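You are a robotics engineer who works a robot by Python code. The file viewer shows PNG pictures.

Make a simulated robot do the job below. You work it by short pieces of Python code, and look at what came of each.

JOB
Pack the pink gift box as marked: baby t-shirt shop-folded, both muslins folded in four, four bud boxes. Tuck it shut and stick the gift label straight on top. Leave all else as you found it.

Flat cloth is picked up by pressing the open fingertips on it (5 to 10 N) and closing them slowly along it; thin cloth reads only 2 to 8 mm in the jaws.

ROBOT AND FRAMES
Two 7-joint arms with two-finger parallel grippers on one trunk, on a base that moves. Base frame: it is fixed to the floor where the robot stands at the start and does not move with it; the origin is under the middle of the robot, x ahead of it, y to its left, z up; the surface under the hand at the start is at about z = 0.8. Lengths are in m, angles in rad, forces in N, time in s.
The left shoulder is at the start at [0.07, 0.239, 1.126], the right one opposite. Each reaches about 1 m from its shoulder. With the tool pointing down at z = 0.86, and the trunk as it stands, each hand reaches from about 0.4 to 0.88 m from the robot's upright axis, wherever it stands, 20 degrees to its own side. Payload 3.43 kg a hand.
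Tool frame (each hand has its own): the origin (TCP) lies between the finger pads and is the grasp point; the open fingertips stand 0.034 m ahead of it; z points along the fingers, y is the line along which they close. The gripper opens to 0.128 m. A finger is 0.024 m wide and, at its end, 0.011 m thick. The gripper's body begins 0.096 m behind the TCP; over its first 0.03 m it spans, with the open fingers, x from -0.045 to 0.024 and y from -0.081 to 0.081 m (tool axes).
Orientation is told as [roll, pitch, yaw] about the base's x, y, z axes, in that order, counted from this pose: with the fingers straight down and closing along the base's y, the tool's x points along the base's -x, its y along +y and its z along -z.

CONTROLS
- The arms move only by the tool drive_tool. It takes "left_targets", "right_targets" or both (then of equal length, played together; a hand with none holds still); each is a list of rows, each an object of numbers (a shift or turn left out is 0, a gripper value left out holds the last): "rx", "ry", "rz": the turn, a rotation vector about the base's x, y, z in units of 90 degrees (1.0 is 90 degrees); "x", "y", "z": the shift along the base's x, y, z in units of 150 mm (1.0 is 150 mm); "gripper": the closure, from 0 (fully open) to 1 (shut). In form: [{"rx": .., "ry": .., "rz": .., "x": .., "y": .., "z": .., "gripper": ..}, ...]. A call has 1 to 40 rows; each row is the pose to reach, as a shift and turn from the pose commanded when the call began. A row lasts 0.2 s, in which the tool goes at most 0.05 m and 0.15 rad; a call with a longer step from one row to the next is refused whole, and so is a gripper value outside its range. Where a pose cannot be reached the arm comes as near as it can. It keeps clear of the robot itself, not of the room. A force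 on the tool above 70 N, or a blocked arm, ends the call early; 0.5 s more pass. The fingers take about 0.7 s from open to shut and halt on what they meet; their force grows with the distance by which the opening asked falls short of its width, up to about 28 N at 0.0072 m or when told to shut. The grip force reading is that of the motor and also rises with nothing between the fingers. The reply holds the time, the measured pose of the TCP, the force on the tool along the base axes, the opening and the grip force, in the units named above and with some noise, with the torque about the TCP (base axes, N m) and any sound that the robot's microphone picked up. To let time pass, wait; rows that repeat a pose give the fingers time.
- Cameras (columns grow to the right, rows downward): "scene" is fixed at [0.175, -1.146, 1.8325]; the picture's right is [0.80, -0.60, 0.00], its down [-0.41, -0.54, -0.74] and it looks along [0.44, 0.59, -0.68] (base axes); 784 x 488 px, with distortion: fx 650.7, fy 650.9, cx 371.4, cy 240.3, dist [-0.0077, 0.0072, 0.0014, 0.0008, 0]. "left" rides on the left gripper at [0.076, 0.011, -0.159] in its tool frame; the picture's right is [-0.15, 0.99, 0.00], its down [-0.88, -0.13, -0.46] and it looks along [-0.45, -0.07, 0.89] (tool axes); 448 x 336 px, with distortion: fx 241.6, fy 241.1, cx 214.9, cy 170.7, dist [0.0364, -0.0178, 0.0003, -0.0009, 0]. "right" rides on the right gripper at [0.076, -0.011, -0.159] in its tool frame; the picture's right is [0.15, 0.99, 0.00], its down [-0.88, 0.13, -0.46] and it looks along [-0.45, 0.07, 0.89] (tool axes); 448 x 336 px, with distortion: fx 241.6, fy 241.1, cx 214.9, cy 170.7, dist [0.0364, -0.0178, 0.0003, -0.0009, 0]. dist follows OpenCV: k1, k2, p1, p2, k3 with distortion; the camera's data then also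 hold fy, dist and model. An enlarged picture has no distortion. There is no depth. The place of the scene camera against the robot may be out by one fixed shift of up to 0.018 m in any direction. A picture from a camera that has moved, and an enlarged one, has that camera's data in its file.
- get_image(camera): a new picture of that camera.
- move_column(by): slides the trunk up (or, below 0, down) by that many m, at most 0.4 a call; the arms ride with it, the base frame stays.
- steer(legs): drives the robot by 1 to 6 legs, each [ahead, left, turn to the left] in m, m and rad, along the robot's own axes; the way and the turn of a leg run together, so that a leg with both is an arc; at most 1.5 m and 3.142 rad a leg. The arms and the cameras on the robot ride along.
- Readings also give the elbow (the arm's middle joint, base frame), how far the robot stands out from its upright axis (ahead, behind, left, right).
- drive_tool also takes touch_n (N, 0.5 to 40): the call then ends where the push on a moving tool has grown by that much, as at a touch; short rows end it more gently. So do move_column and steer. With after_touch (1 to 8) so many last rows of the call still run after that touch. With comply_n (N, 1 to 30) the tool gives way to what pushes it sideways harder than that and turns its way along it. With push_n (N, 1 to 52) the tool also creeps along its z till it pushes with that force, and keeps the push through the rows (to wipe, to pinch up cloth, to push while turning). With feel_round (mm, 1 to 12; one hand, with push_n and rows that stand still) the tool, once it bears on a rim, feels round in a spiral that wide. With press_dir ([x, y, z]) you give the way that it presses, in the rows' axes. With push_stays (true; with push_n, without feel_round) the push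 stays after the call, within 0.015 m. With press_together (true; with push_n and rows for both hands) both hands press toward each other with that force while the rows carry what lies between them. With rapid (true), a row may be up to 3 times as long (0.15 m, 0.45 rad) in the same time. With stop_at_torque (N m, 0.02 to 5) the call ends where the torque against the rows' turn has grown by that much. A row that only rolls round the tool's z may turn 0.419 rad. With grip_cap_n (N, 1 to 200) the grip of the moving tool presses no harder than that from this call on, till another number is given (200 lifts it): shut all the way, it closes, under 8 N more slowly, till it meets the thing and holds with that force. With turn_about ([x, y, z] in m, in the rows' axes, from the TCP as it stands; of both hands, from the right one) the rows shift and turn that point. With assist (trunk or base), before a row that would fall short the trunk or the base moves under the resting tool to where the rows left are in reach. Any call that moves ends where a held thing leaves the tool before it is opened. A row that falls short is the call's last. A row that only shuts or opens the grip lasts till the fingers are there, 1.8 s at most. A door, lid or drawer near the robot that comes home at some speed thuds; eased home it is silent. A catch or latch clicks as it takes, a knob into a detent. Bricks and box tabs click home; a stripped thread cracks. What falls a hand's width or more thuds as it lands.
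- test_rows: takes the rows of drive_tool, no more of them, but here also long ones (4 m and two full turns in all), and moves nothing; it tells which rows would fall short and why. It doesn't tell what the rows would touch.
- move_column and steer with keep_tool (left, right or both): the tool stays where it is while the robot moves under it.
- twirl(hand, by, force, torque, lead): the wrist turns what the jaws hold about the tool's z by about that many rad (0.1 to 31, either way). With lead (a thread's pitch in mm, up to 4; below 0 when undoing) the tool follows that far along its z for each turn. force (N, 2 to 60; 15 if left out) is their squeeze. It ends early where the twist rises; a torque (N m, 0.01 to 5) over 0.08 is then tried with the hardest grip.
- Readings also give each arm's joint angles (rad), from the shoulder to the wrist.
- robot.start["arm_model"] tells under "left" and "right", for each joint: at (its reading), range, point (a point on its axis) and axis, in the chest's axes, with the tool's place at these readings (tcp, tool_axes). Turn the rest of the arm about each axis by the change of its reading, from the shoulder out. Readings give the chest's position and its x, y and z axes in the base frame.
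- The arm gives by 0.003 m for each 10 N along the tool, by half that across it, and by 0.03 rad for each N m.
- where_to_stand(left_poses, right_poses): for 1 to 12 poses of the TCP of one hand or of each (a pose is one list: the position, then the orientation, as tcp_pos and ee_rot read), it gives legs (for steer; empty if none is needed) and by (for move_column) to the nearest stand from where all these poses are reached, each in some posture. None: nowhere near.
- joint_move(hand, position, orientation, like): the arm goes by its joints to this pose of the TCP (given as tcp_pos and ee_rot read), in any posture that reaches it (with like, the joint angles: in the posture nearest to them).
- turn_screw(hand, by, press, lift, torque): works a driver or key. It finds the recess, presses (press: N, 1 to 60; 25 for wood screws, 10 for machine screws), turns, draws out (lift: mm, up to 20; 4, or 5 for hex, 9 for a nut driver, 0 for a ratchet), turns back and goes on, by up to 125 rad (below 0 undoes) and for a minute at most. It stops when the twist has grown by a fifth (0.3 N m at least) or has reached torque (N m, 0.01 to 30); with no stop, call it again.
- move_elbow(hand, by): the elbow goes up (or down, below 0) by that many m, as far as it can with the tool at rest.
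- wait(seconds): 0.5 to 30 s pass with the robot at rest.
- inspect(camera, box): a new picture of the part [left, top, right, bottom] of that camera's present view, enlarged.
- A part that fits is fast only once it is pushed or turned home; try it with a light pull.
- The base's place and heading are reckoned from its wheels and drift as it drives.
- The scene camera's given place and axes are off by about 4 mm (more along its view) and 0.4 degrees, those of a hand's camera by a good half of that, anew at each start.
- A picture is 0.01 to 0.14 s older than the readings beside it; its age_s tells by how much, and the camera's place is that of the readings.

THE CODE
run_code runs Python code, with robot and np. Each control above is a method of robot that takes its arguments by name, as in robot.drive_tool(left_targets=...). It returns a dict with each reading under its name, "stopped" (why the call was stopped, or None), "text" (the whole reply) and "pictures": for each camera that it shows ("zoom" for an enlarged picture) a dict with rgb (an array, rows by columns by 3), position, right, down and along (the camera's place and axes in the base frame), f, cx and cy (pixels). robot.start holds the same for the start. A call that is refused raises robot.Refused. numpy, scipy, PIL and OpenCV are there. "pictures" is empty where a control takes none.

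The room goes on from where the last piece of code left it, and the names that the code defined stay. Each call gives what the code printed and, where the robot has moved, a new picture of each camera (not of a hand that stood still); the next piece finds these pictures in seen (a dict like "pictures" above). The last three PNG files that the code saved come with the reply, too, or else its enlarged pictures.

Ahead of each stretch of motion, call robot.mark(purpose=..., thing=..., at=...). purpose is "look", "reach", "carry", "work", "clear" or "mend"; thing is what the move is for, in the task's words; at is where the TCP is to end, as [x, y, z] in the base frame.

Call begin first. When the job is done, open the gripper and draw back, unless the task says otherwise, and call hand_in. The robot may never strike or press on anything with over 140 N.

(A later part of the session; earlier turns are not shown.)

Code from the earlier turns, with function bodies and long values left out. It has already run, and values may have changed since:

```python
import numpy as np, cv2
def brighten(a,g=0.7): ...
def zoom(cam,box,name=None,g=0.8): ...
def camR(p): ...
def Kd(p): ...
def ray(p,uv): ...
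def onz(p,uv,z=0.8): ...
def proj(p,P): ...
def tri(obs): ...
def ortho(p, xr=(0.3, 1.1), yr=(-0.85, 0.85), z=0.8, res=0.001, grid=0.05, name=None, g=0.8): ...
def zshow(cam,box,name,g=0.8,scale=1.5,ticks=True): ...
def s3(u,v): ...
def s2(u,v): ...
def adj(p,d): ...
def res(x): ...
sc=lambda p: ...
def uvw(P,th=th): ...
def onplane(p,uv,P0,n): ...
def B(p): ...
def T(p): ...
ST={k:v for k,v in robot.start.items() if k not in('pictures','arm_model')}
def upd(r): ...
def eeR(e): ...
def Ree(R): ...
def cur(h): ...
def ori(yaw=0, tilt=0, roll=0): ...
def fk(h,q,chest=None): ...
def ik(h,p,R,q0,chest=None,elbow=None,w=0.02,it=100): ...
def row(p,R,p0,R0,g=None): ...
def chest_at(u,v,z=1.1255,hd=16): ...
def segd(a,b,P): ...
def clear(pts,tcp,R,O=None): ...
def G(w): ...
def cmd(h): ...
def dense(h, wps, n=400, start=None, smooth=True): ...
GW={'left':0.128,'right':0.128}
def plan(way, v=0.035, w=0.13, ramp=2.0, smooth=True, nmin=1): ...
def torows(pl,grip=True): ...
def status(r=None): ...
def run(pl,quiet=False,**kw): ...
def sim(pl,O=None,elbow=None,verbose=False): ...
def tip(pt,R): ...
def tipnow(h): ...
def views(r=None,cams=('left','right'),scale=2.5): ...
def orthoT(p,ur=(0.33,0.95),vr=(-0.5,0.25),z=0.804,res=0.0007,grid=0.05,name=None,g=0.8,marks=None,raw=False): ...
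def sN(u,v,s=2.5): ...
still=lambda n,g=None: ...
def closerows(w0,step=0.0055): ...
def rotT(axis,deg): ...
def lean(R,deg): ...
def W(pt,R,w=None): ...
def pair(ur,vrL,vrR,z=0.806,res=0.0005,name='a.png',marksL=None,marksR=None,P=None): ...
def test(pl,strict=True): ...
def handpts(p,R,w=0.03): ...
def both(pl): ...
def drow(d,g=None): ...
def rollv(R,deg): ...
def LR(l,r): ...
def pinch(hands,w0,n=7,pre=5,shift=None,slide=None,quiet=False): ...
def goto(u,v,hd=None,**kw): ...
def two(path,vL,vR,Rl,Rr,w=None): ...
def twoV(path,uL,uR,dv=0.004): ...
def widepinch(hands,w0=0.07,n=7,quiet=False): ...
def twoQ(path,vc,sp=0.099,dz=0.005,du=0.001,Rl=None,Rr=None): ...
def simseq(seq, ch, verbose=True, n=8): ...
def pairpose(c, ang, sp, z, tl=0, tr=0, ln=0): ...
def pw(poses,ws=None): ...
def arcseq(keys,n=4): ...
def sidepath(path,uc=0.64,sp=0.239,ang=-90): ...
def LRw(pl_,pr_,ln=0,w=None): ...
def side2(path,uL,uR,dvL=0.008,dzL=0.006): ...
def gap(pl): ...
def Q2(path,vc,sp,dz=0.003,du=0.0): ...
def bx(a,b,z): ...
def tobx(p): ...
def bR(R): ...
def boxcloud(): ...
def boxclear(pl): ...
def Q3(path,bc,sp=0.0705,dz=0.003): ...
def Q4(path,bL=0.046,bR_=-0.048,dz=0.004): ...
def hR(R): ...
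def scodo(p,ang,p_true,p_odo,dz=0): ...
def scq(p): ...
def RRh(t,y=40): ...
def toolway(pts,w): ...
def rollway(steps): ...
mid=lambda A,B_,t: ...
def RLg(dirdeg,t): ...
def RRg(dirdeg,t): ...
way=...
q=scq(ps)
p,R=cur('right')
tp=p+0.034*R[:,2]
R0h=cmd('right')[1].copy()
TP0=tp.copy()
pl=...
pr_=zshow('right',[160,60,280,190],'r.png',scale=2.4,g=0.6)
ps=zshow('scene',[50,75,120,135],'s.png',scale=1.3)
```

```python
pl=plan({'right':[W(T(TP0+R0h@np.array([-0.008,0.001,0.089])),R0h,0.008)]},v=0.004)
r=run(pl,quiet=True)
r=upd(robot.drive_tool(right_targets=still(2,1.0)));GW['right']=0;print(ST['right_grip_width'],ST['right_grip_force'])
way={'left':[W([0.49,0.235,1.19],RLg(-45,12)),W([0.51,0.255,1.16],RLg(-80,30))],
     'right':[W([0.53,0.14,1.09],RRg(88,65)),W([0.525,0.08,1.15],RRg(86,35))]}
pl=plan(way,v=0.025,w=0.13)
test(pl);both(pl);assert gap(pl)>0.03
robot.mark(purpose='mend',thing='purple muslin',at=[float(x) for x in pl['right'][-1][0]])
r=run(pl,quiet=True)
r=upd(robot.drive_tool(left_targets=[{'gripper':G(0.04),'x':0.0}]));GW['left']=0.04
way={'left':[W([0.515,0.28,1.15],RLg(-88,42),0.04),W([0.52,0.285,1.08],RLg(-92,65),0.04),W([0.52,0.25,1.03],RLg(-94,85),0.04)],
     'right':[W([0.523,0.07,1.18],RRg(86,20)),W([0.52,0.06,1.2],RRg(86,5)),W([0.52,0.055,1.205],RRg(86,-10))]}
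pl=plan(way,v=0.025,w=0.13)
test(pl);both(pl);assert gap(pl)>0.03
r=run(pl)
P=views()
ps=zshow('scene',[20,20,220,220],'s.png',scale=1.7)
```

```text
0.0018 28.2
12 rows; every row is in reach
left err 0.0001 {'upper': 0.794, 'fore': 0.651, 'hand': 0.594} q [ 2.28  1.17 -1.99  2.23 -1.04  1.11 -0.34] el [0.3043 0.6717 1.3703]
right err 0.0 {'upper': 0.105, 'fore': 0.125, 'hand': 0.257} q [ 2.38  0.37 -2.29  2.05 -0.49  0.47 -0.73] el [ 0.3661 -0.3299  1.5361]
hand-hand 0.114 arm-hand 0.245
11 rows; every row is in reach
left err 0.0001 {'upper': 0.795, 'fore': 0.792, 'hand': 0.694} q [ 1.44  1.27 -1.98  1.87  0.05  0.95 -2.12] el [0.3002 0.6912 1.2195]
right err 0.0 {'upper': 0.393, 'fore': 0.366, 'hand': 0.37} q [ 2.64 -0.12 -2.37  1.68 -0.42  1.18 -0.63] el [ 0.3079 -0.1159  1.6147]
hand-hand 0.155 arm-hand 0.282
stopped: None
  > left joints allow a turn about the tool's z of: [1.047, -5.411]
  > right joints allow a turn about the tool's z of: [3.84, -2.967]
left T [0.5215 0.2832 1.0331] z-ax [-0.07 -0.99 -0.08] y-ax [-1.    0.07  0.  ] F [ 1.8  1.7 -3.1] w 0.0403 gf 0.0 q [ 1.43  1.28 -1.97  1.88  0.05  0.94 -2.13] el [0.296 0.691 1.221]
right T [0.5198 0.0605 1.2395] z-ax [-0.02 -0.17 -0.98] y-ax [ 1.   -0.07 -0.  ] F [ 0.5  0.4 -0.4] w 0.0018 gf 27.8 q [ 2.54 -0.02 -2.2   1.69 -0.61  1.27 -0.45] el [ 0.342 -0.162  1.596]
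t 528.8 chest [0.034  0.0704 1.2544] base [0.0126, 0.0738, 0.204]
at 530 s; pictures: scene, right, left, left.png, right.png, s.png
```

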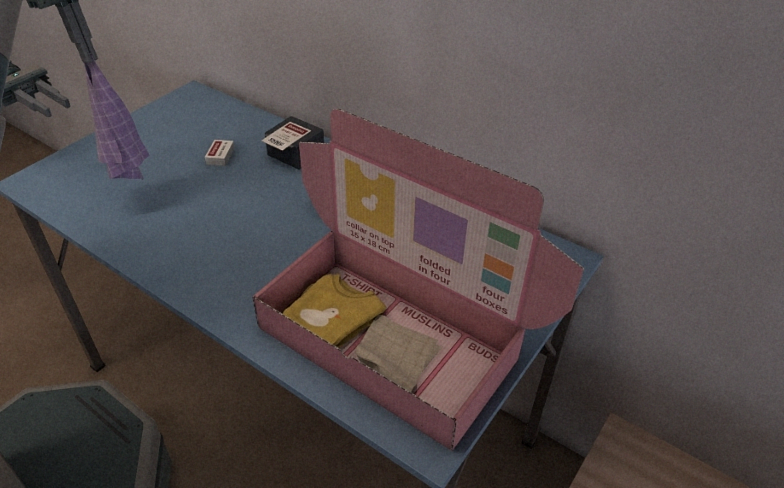

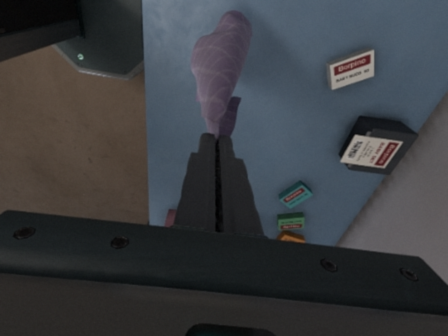

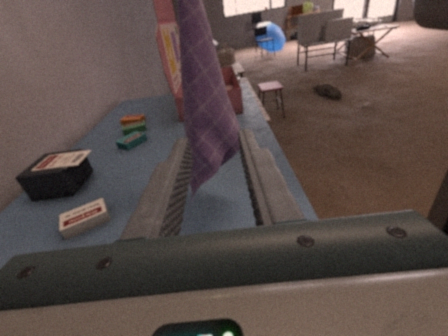

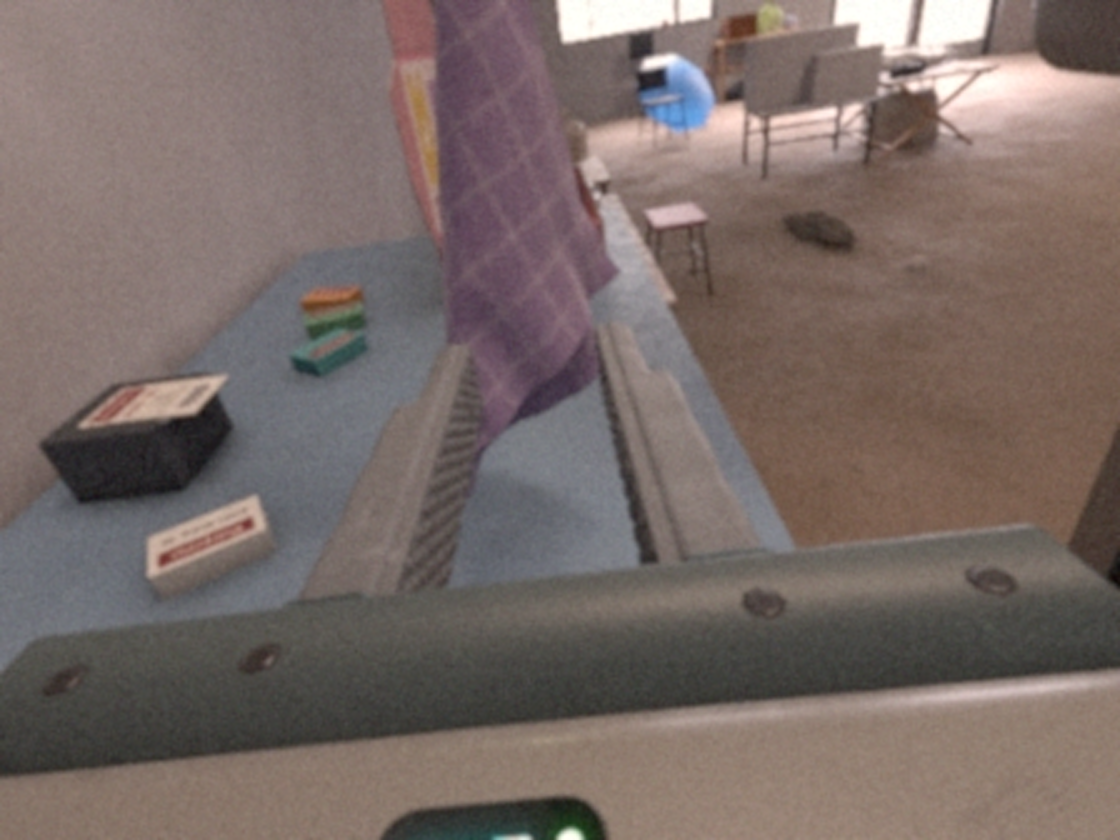

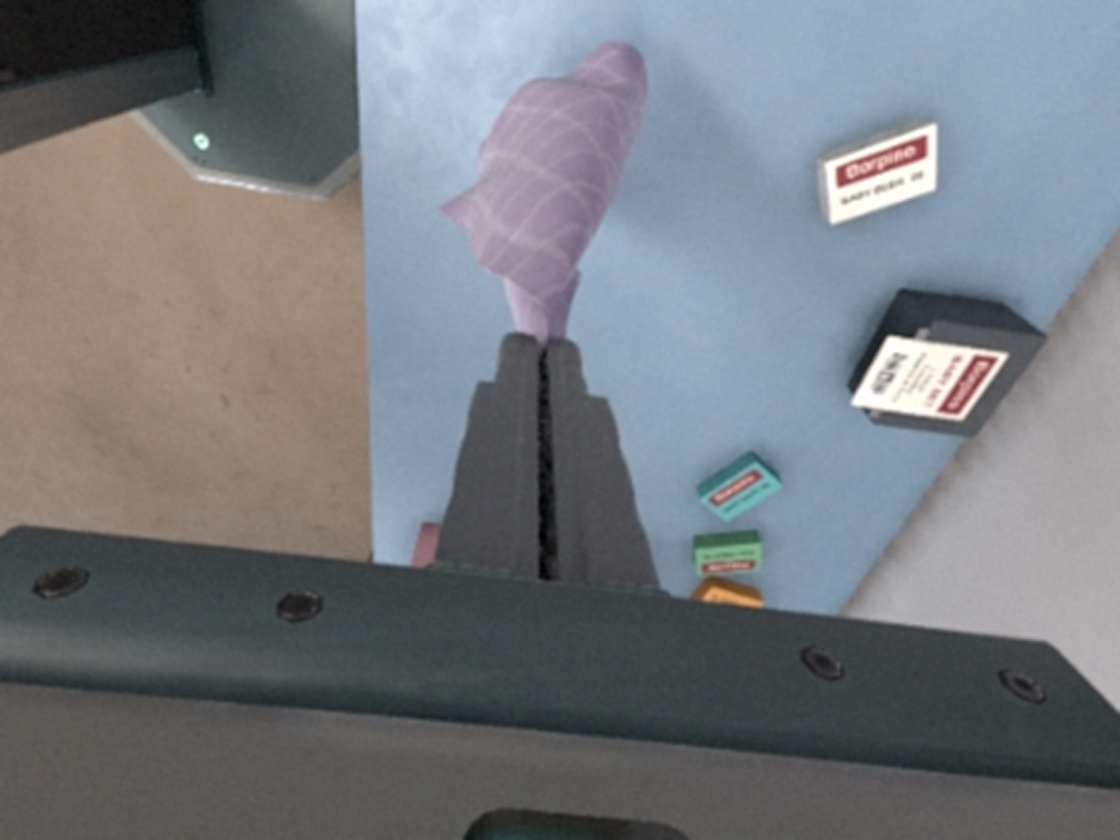

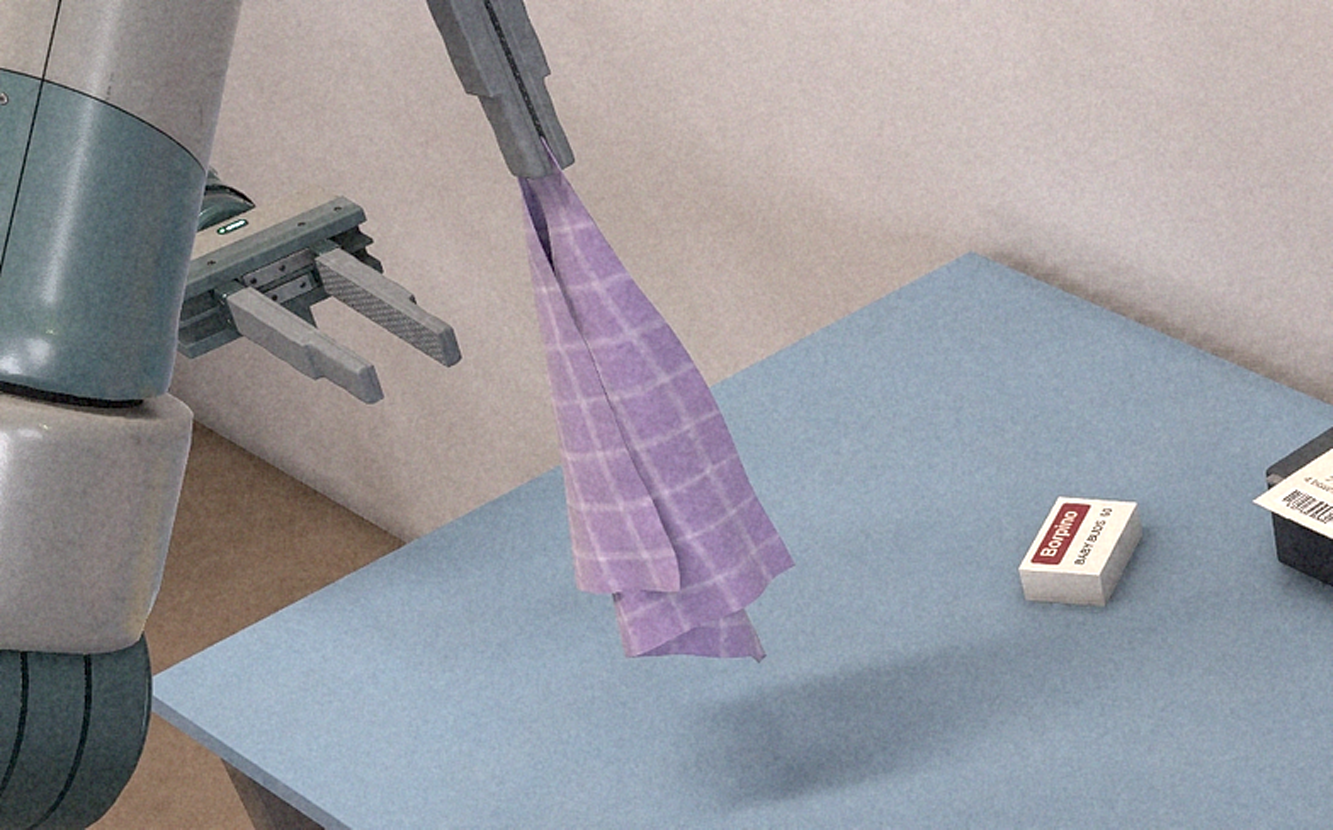

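```python
import inspect as _i
status()
ps=zshow('scene',[20,20,220,220],'s.png',0.8,1.7)
P=views()
print(ps['rgb'].shape)
```

```text
left T [0.5215 0.2832 1.0331] z-ax [-0.07 -0.99 -0.08] y-ax [-1.    0.07  0.  ] F [ 1.8  1.7 -3.1] w 0.0403 gf 0.0 q [ 1.43  1.28 -1.97  1.88  0.05  0.94 -2.13] el [0.296 0.691 1.221]
right T [0.5198 0.0605 1.2395] z-ax [-0.02 -0.17 -0.98] y-ax [ 1.   -0.07 -0.  ] F [ 0.5  0.4 -0.4] w 0.0018 gf 27.8 q [ 2.54 -0.02 -2.2   1.69 -0.61  1.27 -0.45] el [ 0.342 -0.162  1.596]
t 528.8 chest [0.034  0.0704 1.2544] base [0.0126, 0.0738, 0.204]
(830, 1333, 3)
at 534 s; pictures: s.png, left.png, right.png
```

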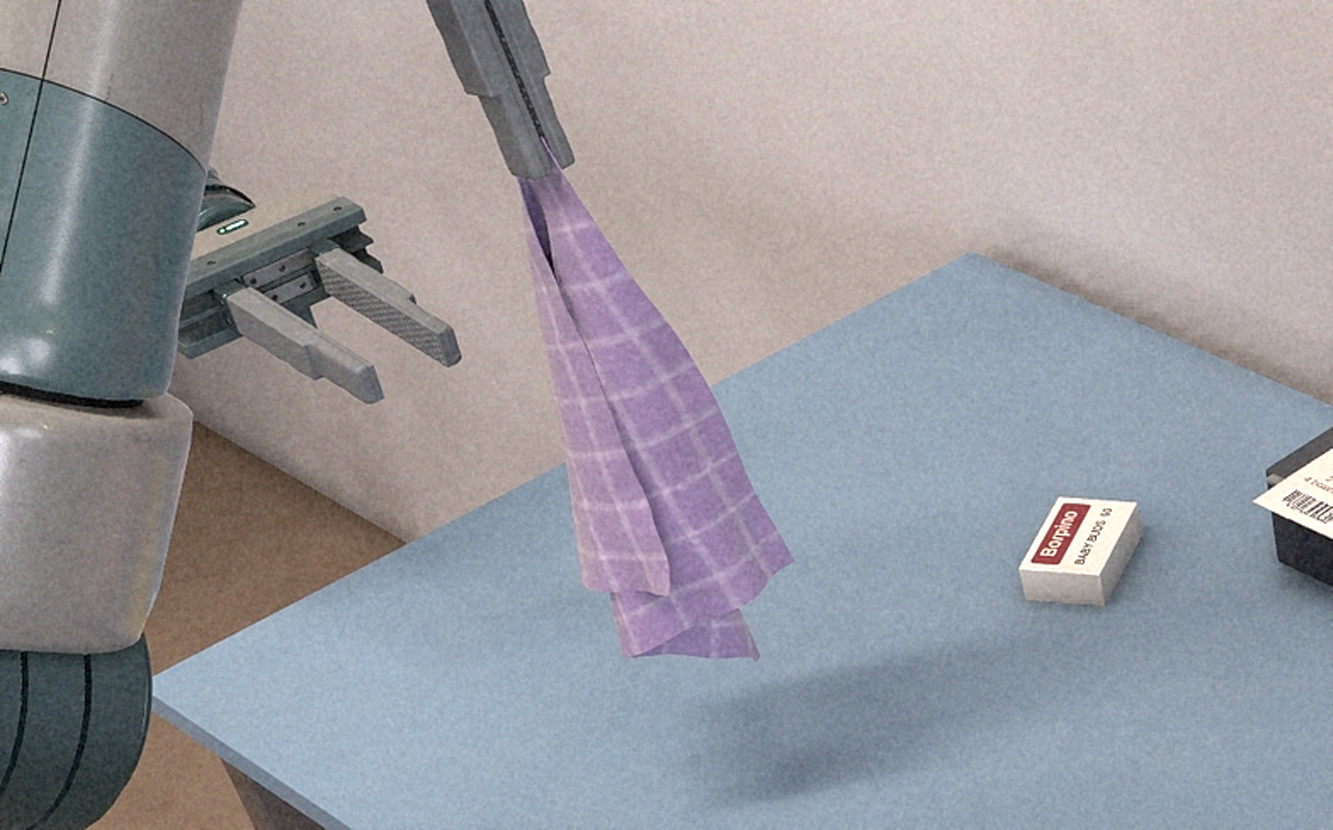

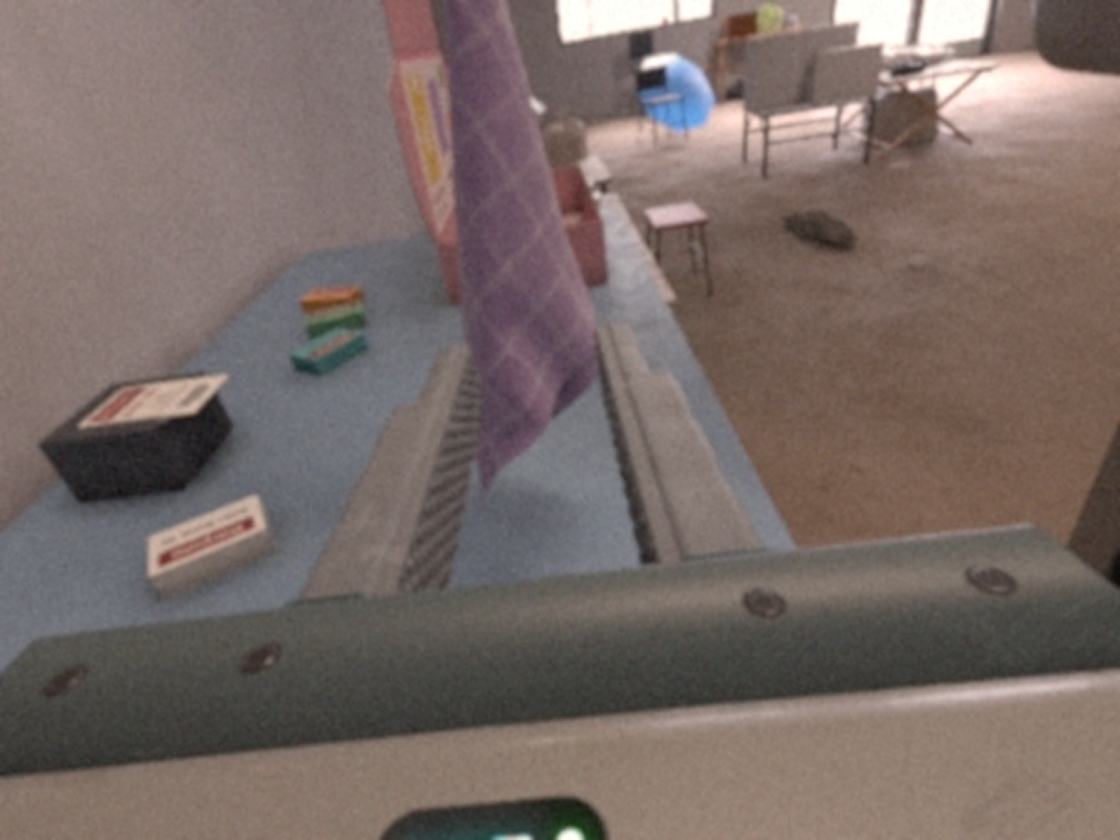

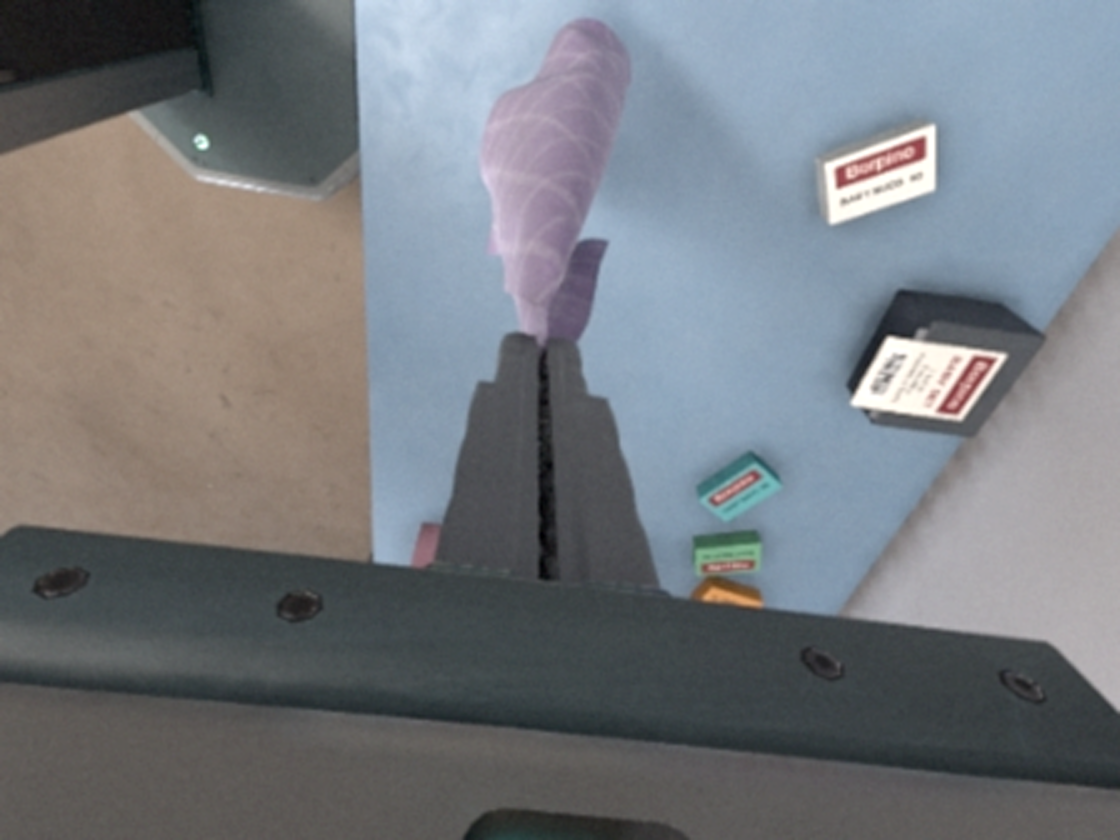

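```python
q=scq(ps)
def h25(p): return ((p[0]+0.5)/2.5-0.5,(p[1]+0.5)/2.5-0.5)
for nm,obs in [('far',[(q,(793,562)),(P['right'],h25((607,241)))]),('near',[(q,(668,595)),(P['right'],h25((490,251)))]),('near2',[(q,(668,595)),(P['right'],h25((505,292)))]),('bend',[(q,(583,585)),(P['left'],h25((597,370)))]),('diag',[(q,(757,658)),(P['left'],h25((487,487)))])]:
    X,e=tri(obs);print(nm,T(X),e, 'dist',np.linalg.norm(T(X)-tipnow('right')))
print(proj(q,B(tipnow('right'))))
pz=zshow('right',[170,0,280,150],'r.png',0.8,1.7)
pl_=zshow('left',[150,0,290,210],'l.png',0.7,1.7)
ps2=zshow('scene',[85,35,155,125],'s.png',0.8,1.7)
```

```text
far [0.5666 0.0106 0.9539] [array([-3.9,  2.2]), array([1.1, 0.8])] dist 0.26021818472410924
near [0.4839 0.0079 0.9834] [array([-1.7,  0.7]), array([0.5, 0.3])] dist 0.23016330176985483
near2 [ 0.486  -0.0098  0.995 ] [array([18.5, -8.2]), array([-5.2, -3.3])] dist 0.22316908864447843
bend [0.4864 0.0974 0.9508] [array([-7. ,  5.6]), array([-3. , -0.9])] dist 0.2609164670065656
diag [0.5706 0.0753 0.8568] [array([-1.6,  1.7]), array([-0.7, -0.3])] dist 0.35361730305829286
[541.8441 170.6064]
at 534 s; pictures: r.png, l.png, s.png
```

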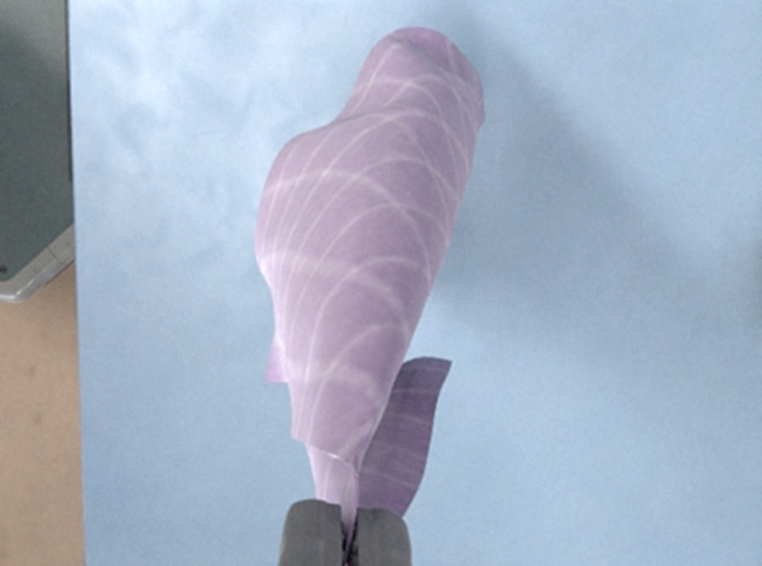

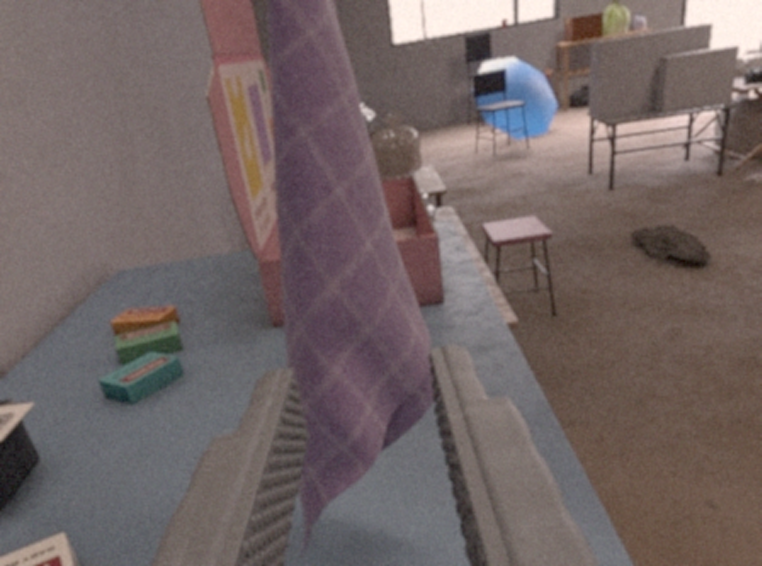

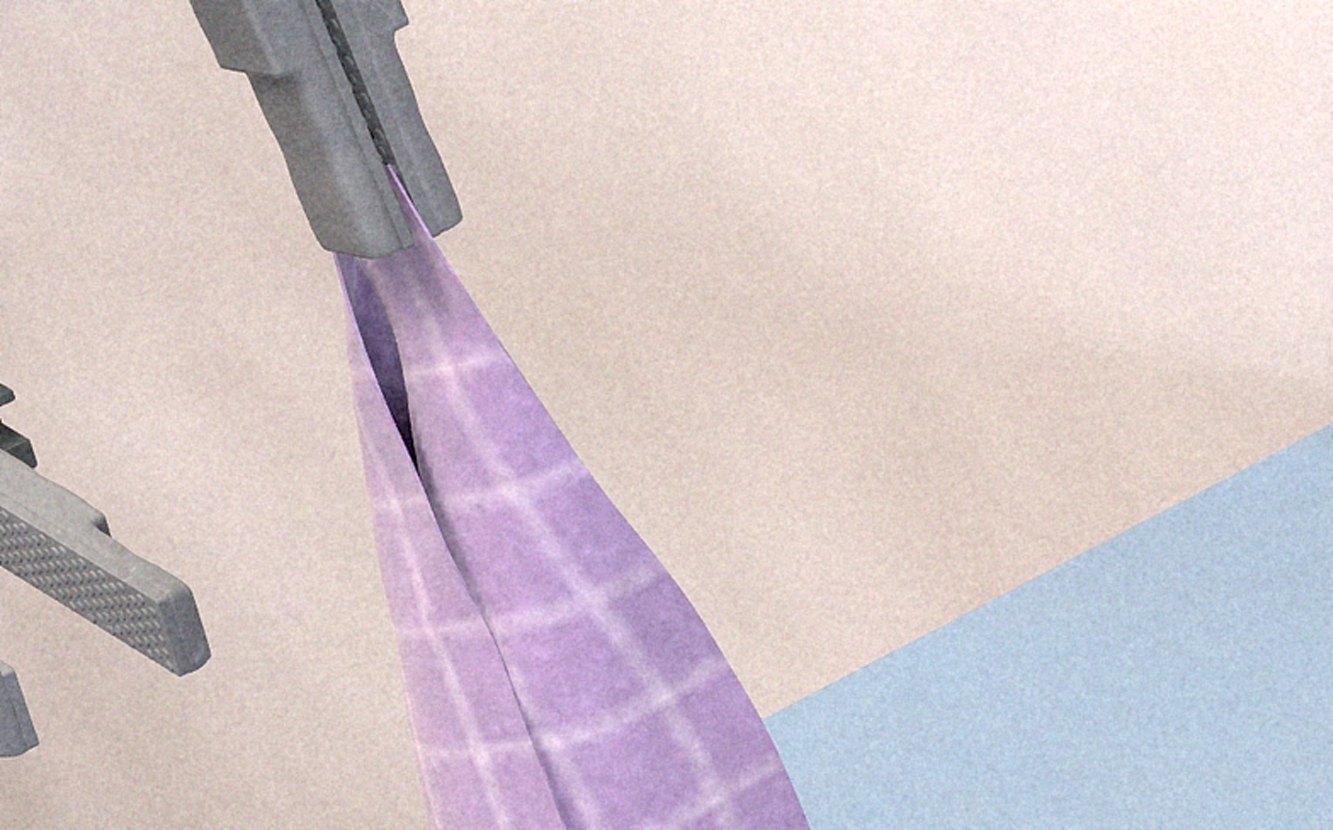

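```python
tr0=tipnow('right');print(tr0)
yw=-155
rel=np.array([0.484,0.008,0.983])-tr0
a=np.radians(yw);Rz=np.array([[np.cos(a),-np.sin(a),0],[np.sin(a),np.cos(a),0],[0,0,1]])
cn=tr0+Rz@rel;print(cn)
hd=-90+(180+yw);d=np.array([np.cos(np.radians(hd)),np.sin(np.radians(hd)),0])
pre=cn-0.06*d+[0,0,0.008]
wayR=[W(tr0,RRg(86+yw*f,-10)) for f in (1/3,2/3,1)]
tl0=tipnow('left')
wayL=[W(tl0+(pre-tl0)*f,RLg(-94+(hd+94)*k,85),0.04-0.01*k) for f,k in ((0.15,1/3),(0.45,2/3),(1,1))]
pl=plan({'left':wayL,'right':wayR},v=0.03,w=0.13)
test(pl);print(gap(pl))
robot.mark(purpose='mend',thing='purple muslin',at=list(map(float,B(pre))))
r=run(pl)
r=upd(robot.wait(seconds=1.0))
ps=zshow('scene',[20,20,220,220],'s.png',0.8,1.7)
P=views()
```

```text
[0.5193 0.0545 1.206 ]
[0.5316 0.1116 0.983 ]
23 rows; every row is in reach
0.2249341952002705
stopped: None
  > left joints allow a turn about the tool's z of: [2.094, -6.283]
  > right joints allow a turn about the tool's z of: [1.222, -5.76]
left T [0.4916 0.1962 0.9947] z-ax [ 0.42 -0.9  -0.08] y-ax [-0.9  -0.43  0.  ] F [ 1.3  2.4 -4. ] w 0.0313 gf 0.0 q [ 0.34  1.23 -0.98  2.32  0.78  0.11 -3.02] el [0.222 0.69  1.101]
right T [0.5218 0.0491 1.2406] z-ax [-0.06  0.16 -0.98] y-ax [-0.93 -0.36  0.  ] F [ 1.2  0.8 -0.7] w 0.0018 gf 28.0 q [ 2.52  0.17 -2.23  1.78 -0.48  1.05  2.12] el [ 0.341 -0.244  1.589]
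t 538.7 chest [0.034  0.0694 1.2533] base [0.0126, 0.0738, 0.204]
at 540 s; pictures: scene, right, left, s.png, left.png, right.png
```

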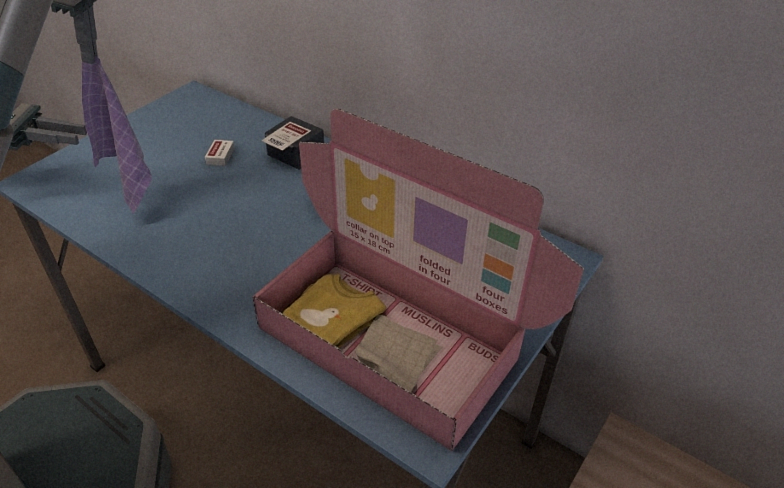

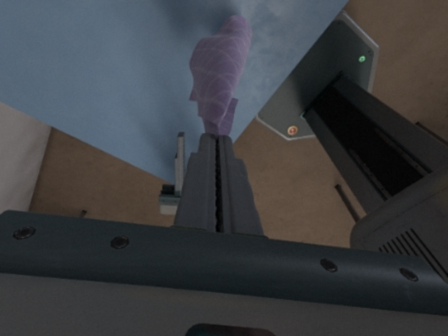

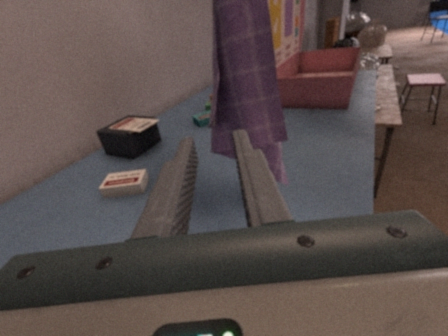

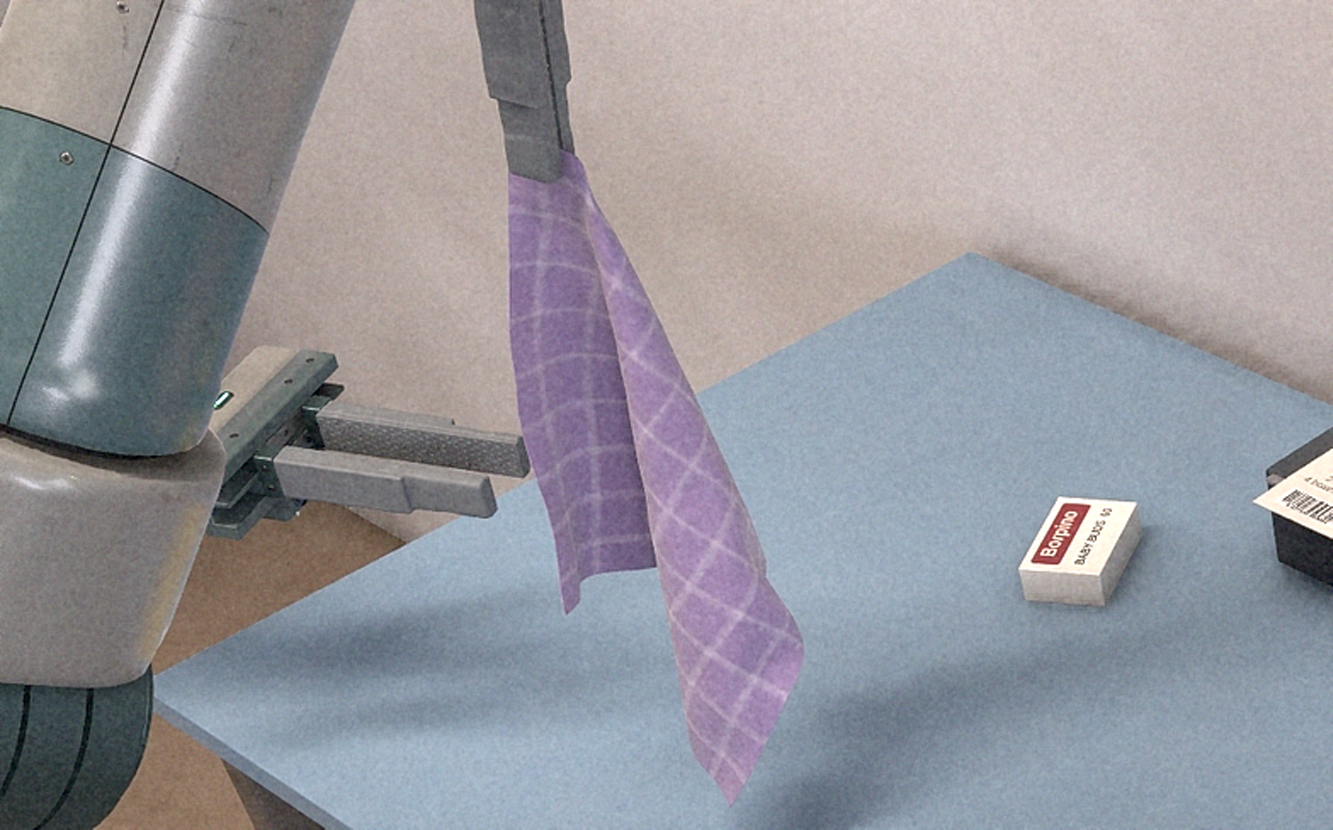

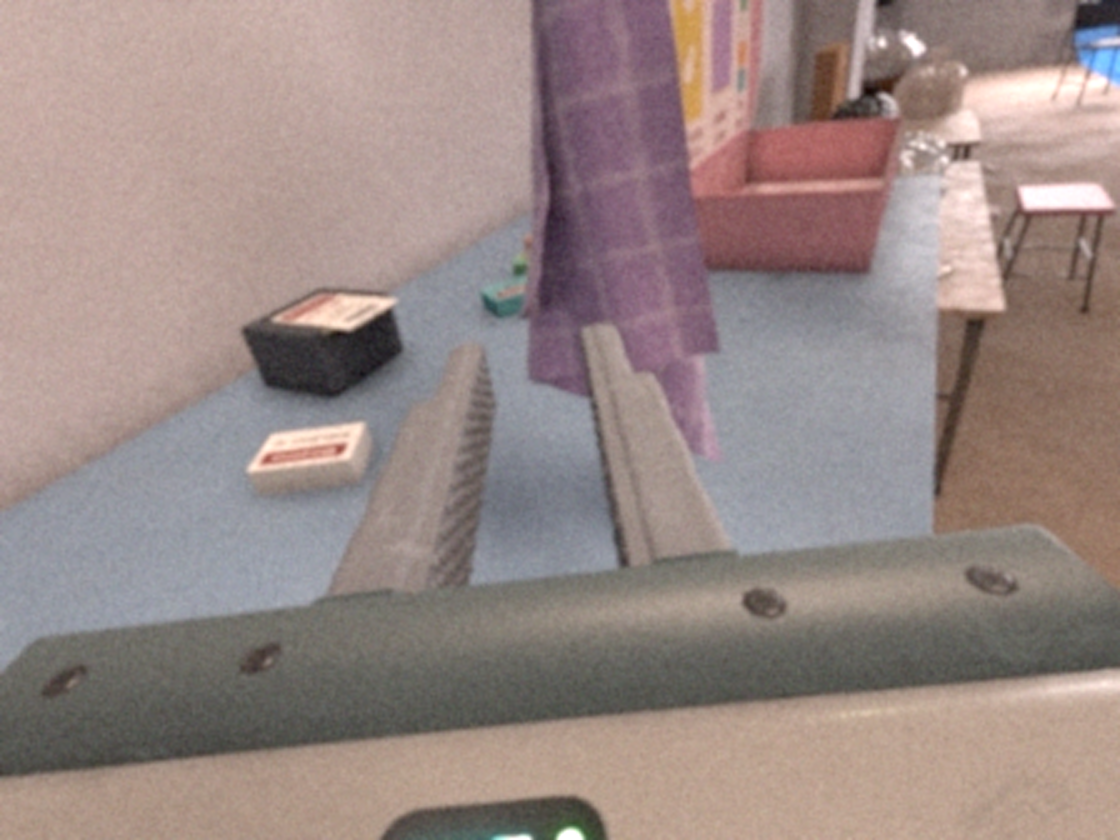

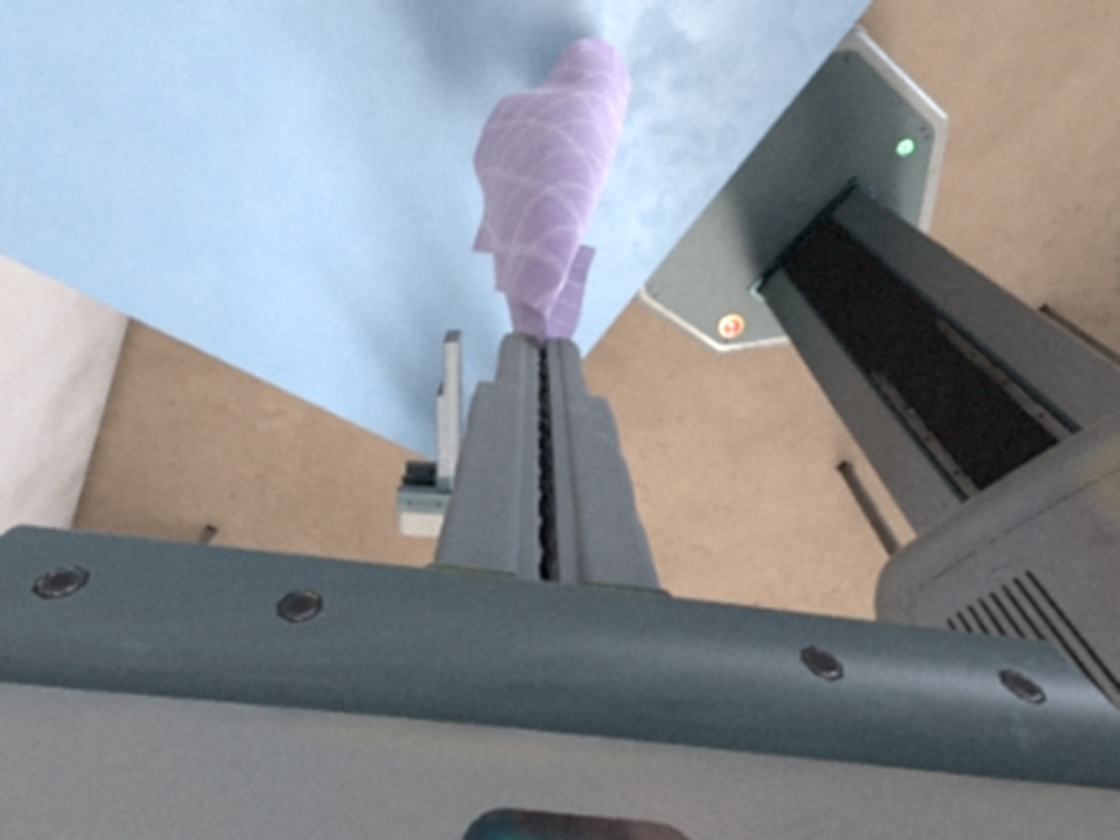

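```python
pl_=zshow('left',[170,40,310,200],'l.png',0.7,1.7)
pz=zshow('right',[170,0,280,150],'r.png',0.8,1.7)
ps=zshow('scene',[60,60,180,220],'s.png',0.8,1.7)
print(pl_['rgb'].shape,pz['rgb'].shape)
```

```text
(566, 762, 3) (566, 762, 3)
at 540 s; pictures: l.png, r.png, s.png
```

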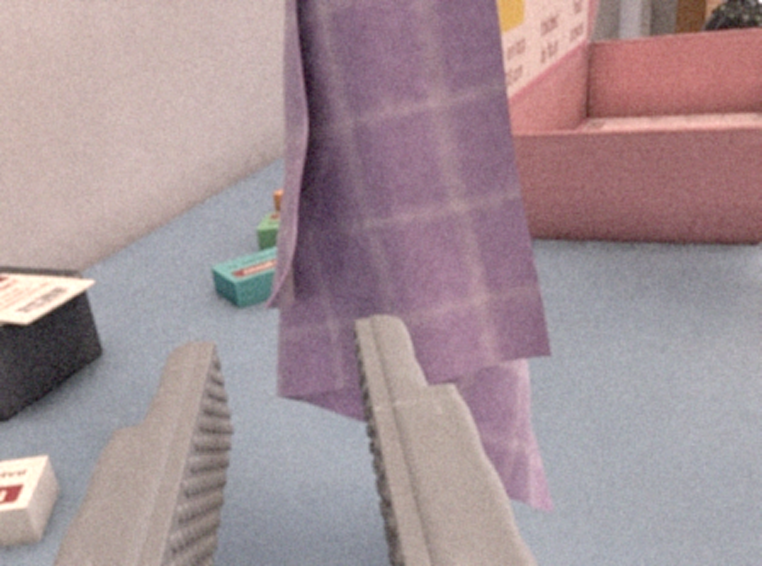

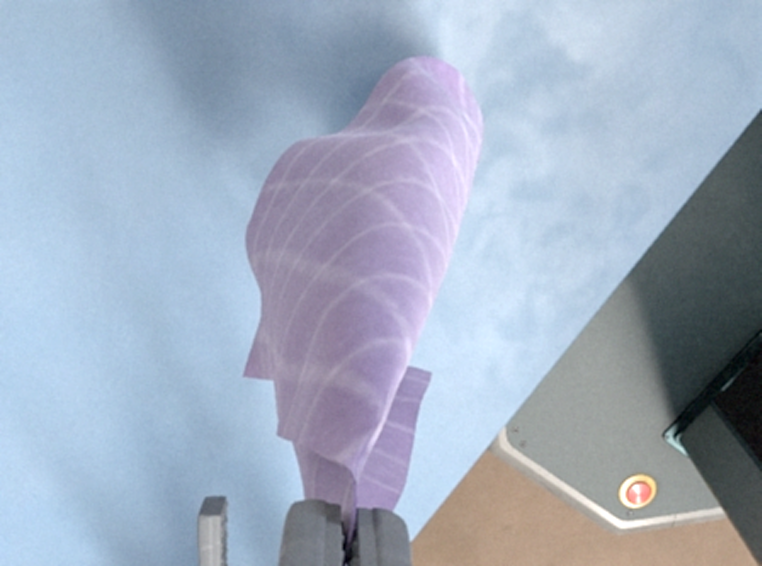

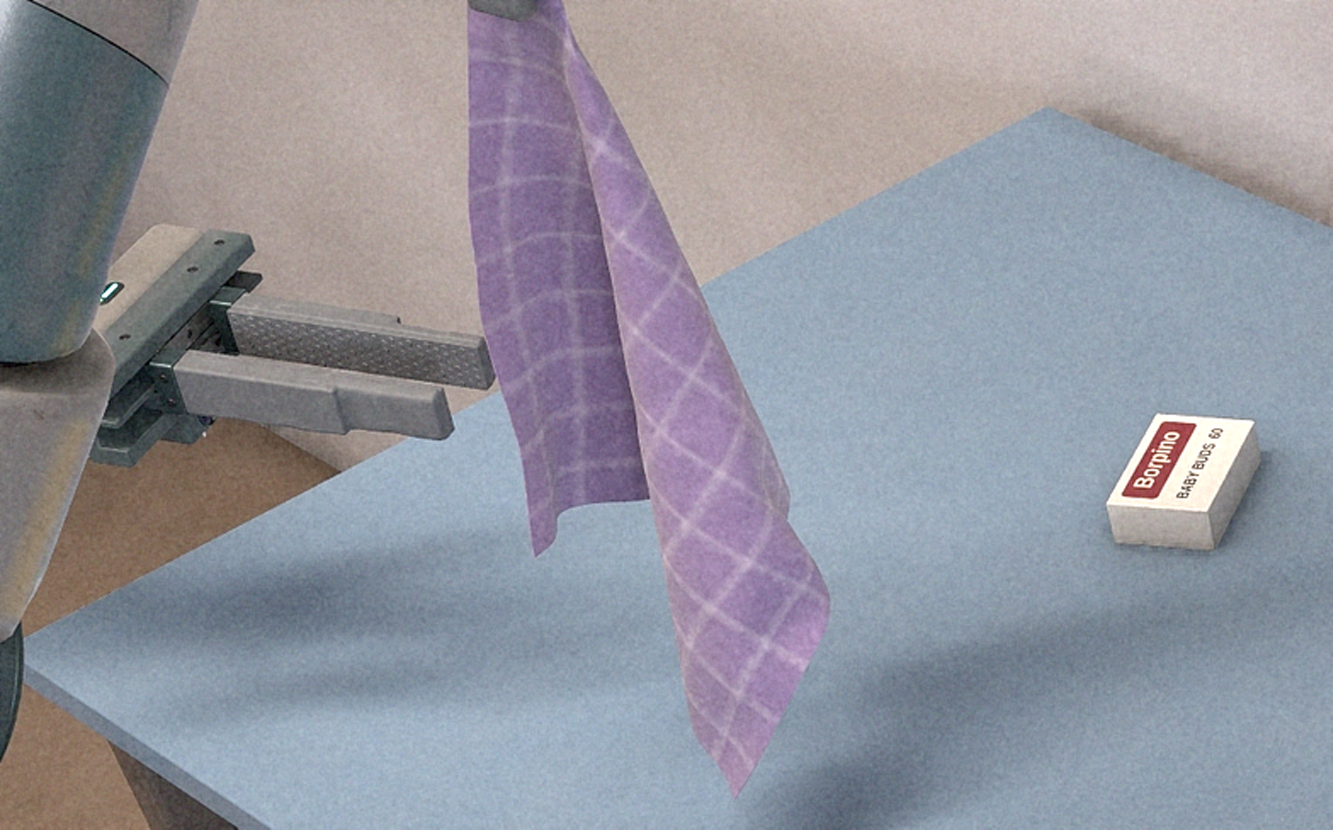

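```python
X,e=tri([(pl_,(268,305)),(pz,(244,376))]);cn=T(X);print(cn,e,np.linalg.norm(cn-tipnow('right')))
X2,e=tri([(pl_,(550,354)),(pz,(431,373)),(scq(ps),(537,556))]);print(T(X2),e)
X3,e=tri([(pl_,(552,510)),(scq(ps),(736,797))]);print(T(X3),e)
p,R=cur('left');print('corner in left tool',R.T@(X-p))
# edge points of the flap in the left picture, placed on the plane through the corner facing the left hand
for px in [(285,275),(297,230),(305,150),(302,60)]:
    v=ray(pl_,px)[0];o=np.array(pl_['position']);t=((X-o)@R[:,2])/(v@R[:,2]);Y=o+t*v;print(px,R.T@(Y-p))
for px in [(262,315),(246,240),(290,148)]:
    for z in (cn[2],cn[2]-0.02):
        print(px,z,T(onz(pz,px,z)))
```

```text
[0.54   0.1128 0.9879] [array([-2.9,  0.1]), array([ 1.9, -0. ])] 0.22786964304509333
[0.4625 0.078  0.9591] [array([-4.4,  0.4]), array([ 1.7, -2.1]), array([-3.5, -0.1])]
[0.4735 0.0028 0.8442] [array([-2.1, -1.3]), array([-1.6,  1.8])]
corner in left tool [ 0.0014 -0.0084  0.0964]
(285, 275) [ 0.0097 -0.001   0.0964]
(297, 230) [0.0224 0.0045 0.0964]
(305, 150) [0.0441 0.0099 0.0964]
(302, 60) [0.067  0.0123 0.0964]
(262, 315) 0.9878729852245631 [0.5457 0.0854 0.9879]
(262, 315) 0.9678729852245631 [0.5445 0.0919 0.9679]
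(246, 240) 0.9878729852245631 [0.5647 0.0616 0.9879]
(246, 240) 0.9678729852245631 [0.5645 0.067  0.9679]
(290, 148) 0.9878729852245631 [0.5645 0.0233 0.9879]
(290, 148) 0.9678729852245631 [0.5642 0.0266 0.9679]
at 540 s; pictures: none, as the robot has not moved
```

```python
hd=-66;d=np.array([np.cos(np.radians(hd)),np.sin(np.radians(hd)),0]);n_=np.array([d[1],-d[0],0])
print(n_,T(R[:,1]))
tg=cn+0.022*d+[0,0,0.010]+0.006*n_
pl=plan({'left':[W(tg-0.03*d,RLg(hd,89),0.034),W(tg,RLg(hd,90),0.034)]},v=0.02)
test(pl)
robot.mark(purpose='mend',thing='purple muslin',at=list(map(float,B(tg))))
r=run(pl)
pl_=zshow('left',[170,40,310,200],'l.png',0.7,1.7)
pz=zshow('right',[170,0,280,150],'r.png',0.8,1.7)
```

```text
[-0.9135 -0.4067  0.    ] [-0.9047 -0.426   0.0022]
7 rows; every row is in reach
stopped: None
  > left joints allow a turn about the tool's z of: [3.491, -6.283]
left T [0.5292 0.1211 0.9984] z-ax [ 0.41 -0.91  0.  ] y-ax [-0.91 -0.41  0.  ] F [ 1.3  2.6 -4.9] w 0.0343 gf 0.0 q [ 0.43  0.98 -0.99  2.23  0.55  0.01 -2.83] el [0.269 0.632 1.025]
right T [0.5216 0.0491 1.2407] z-ax [-0.06  0.16 -0.98] y-ax [-0.93 -0.36  0.  ] F [ 1.3  0.8 -0.4] w 0.0018 gf 28.2 q [ 2.52  0.17 -2.23  1.78 -0.48  1.05  2.12] el [ 0.34  -0.244  1.589]
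t 542.2 chest [0.0342 0.0691 1.2532] base [0.0126, 0.0738, 0.204]
at 543 s; pictures: scene, left, l.png, r.png
```

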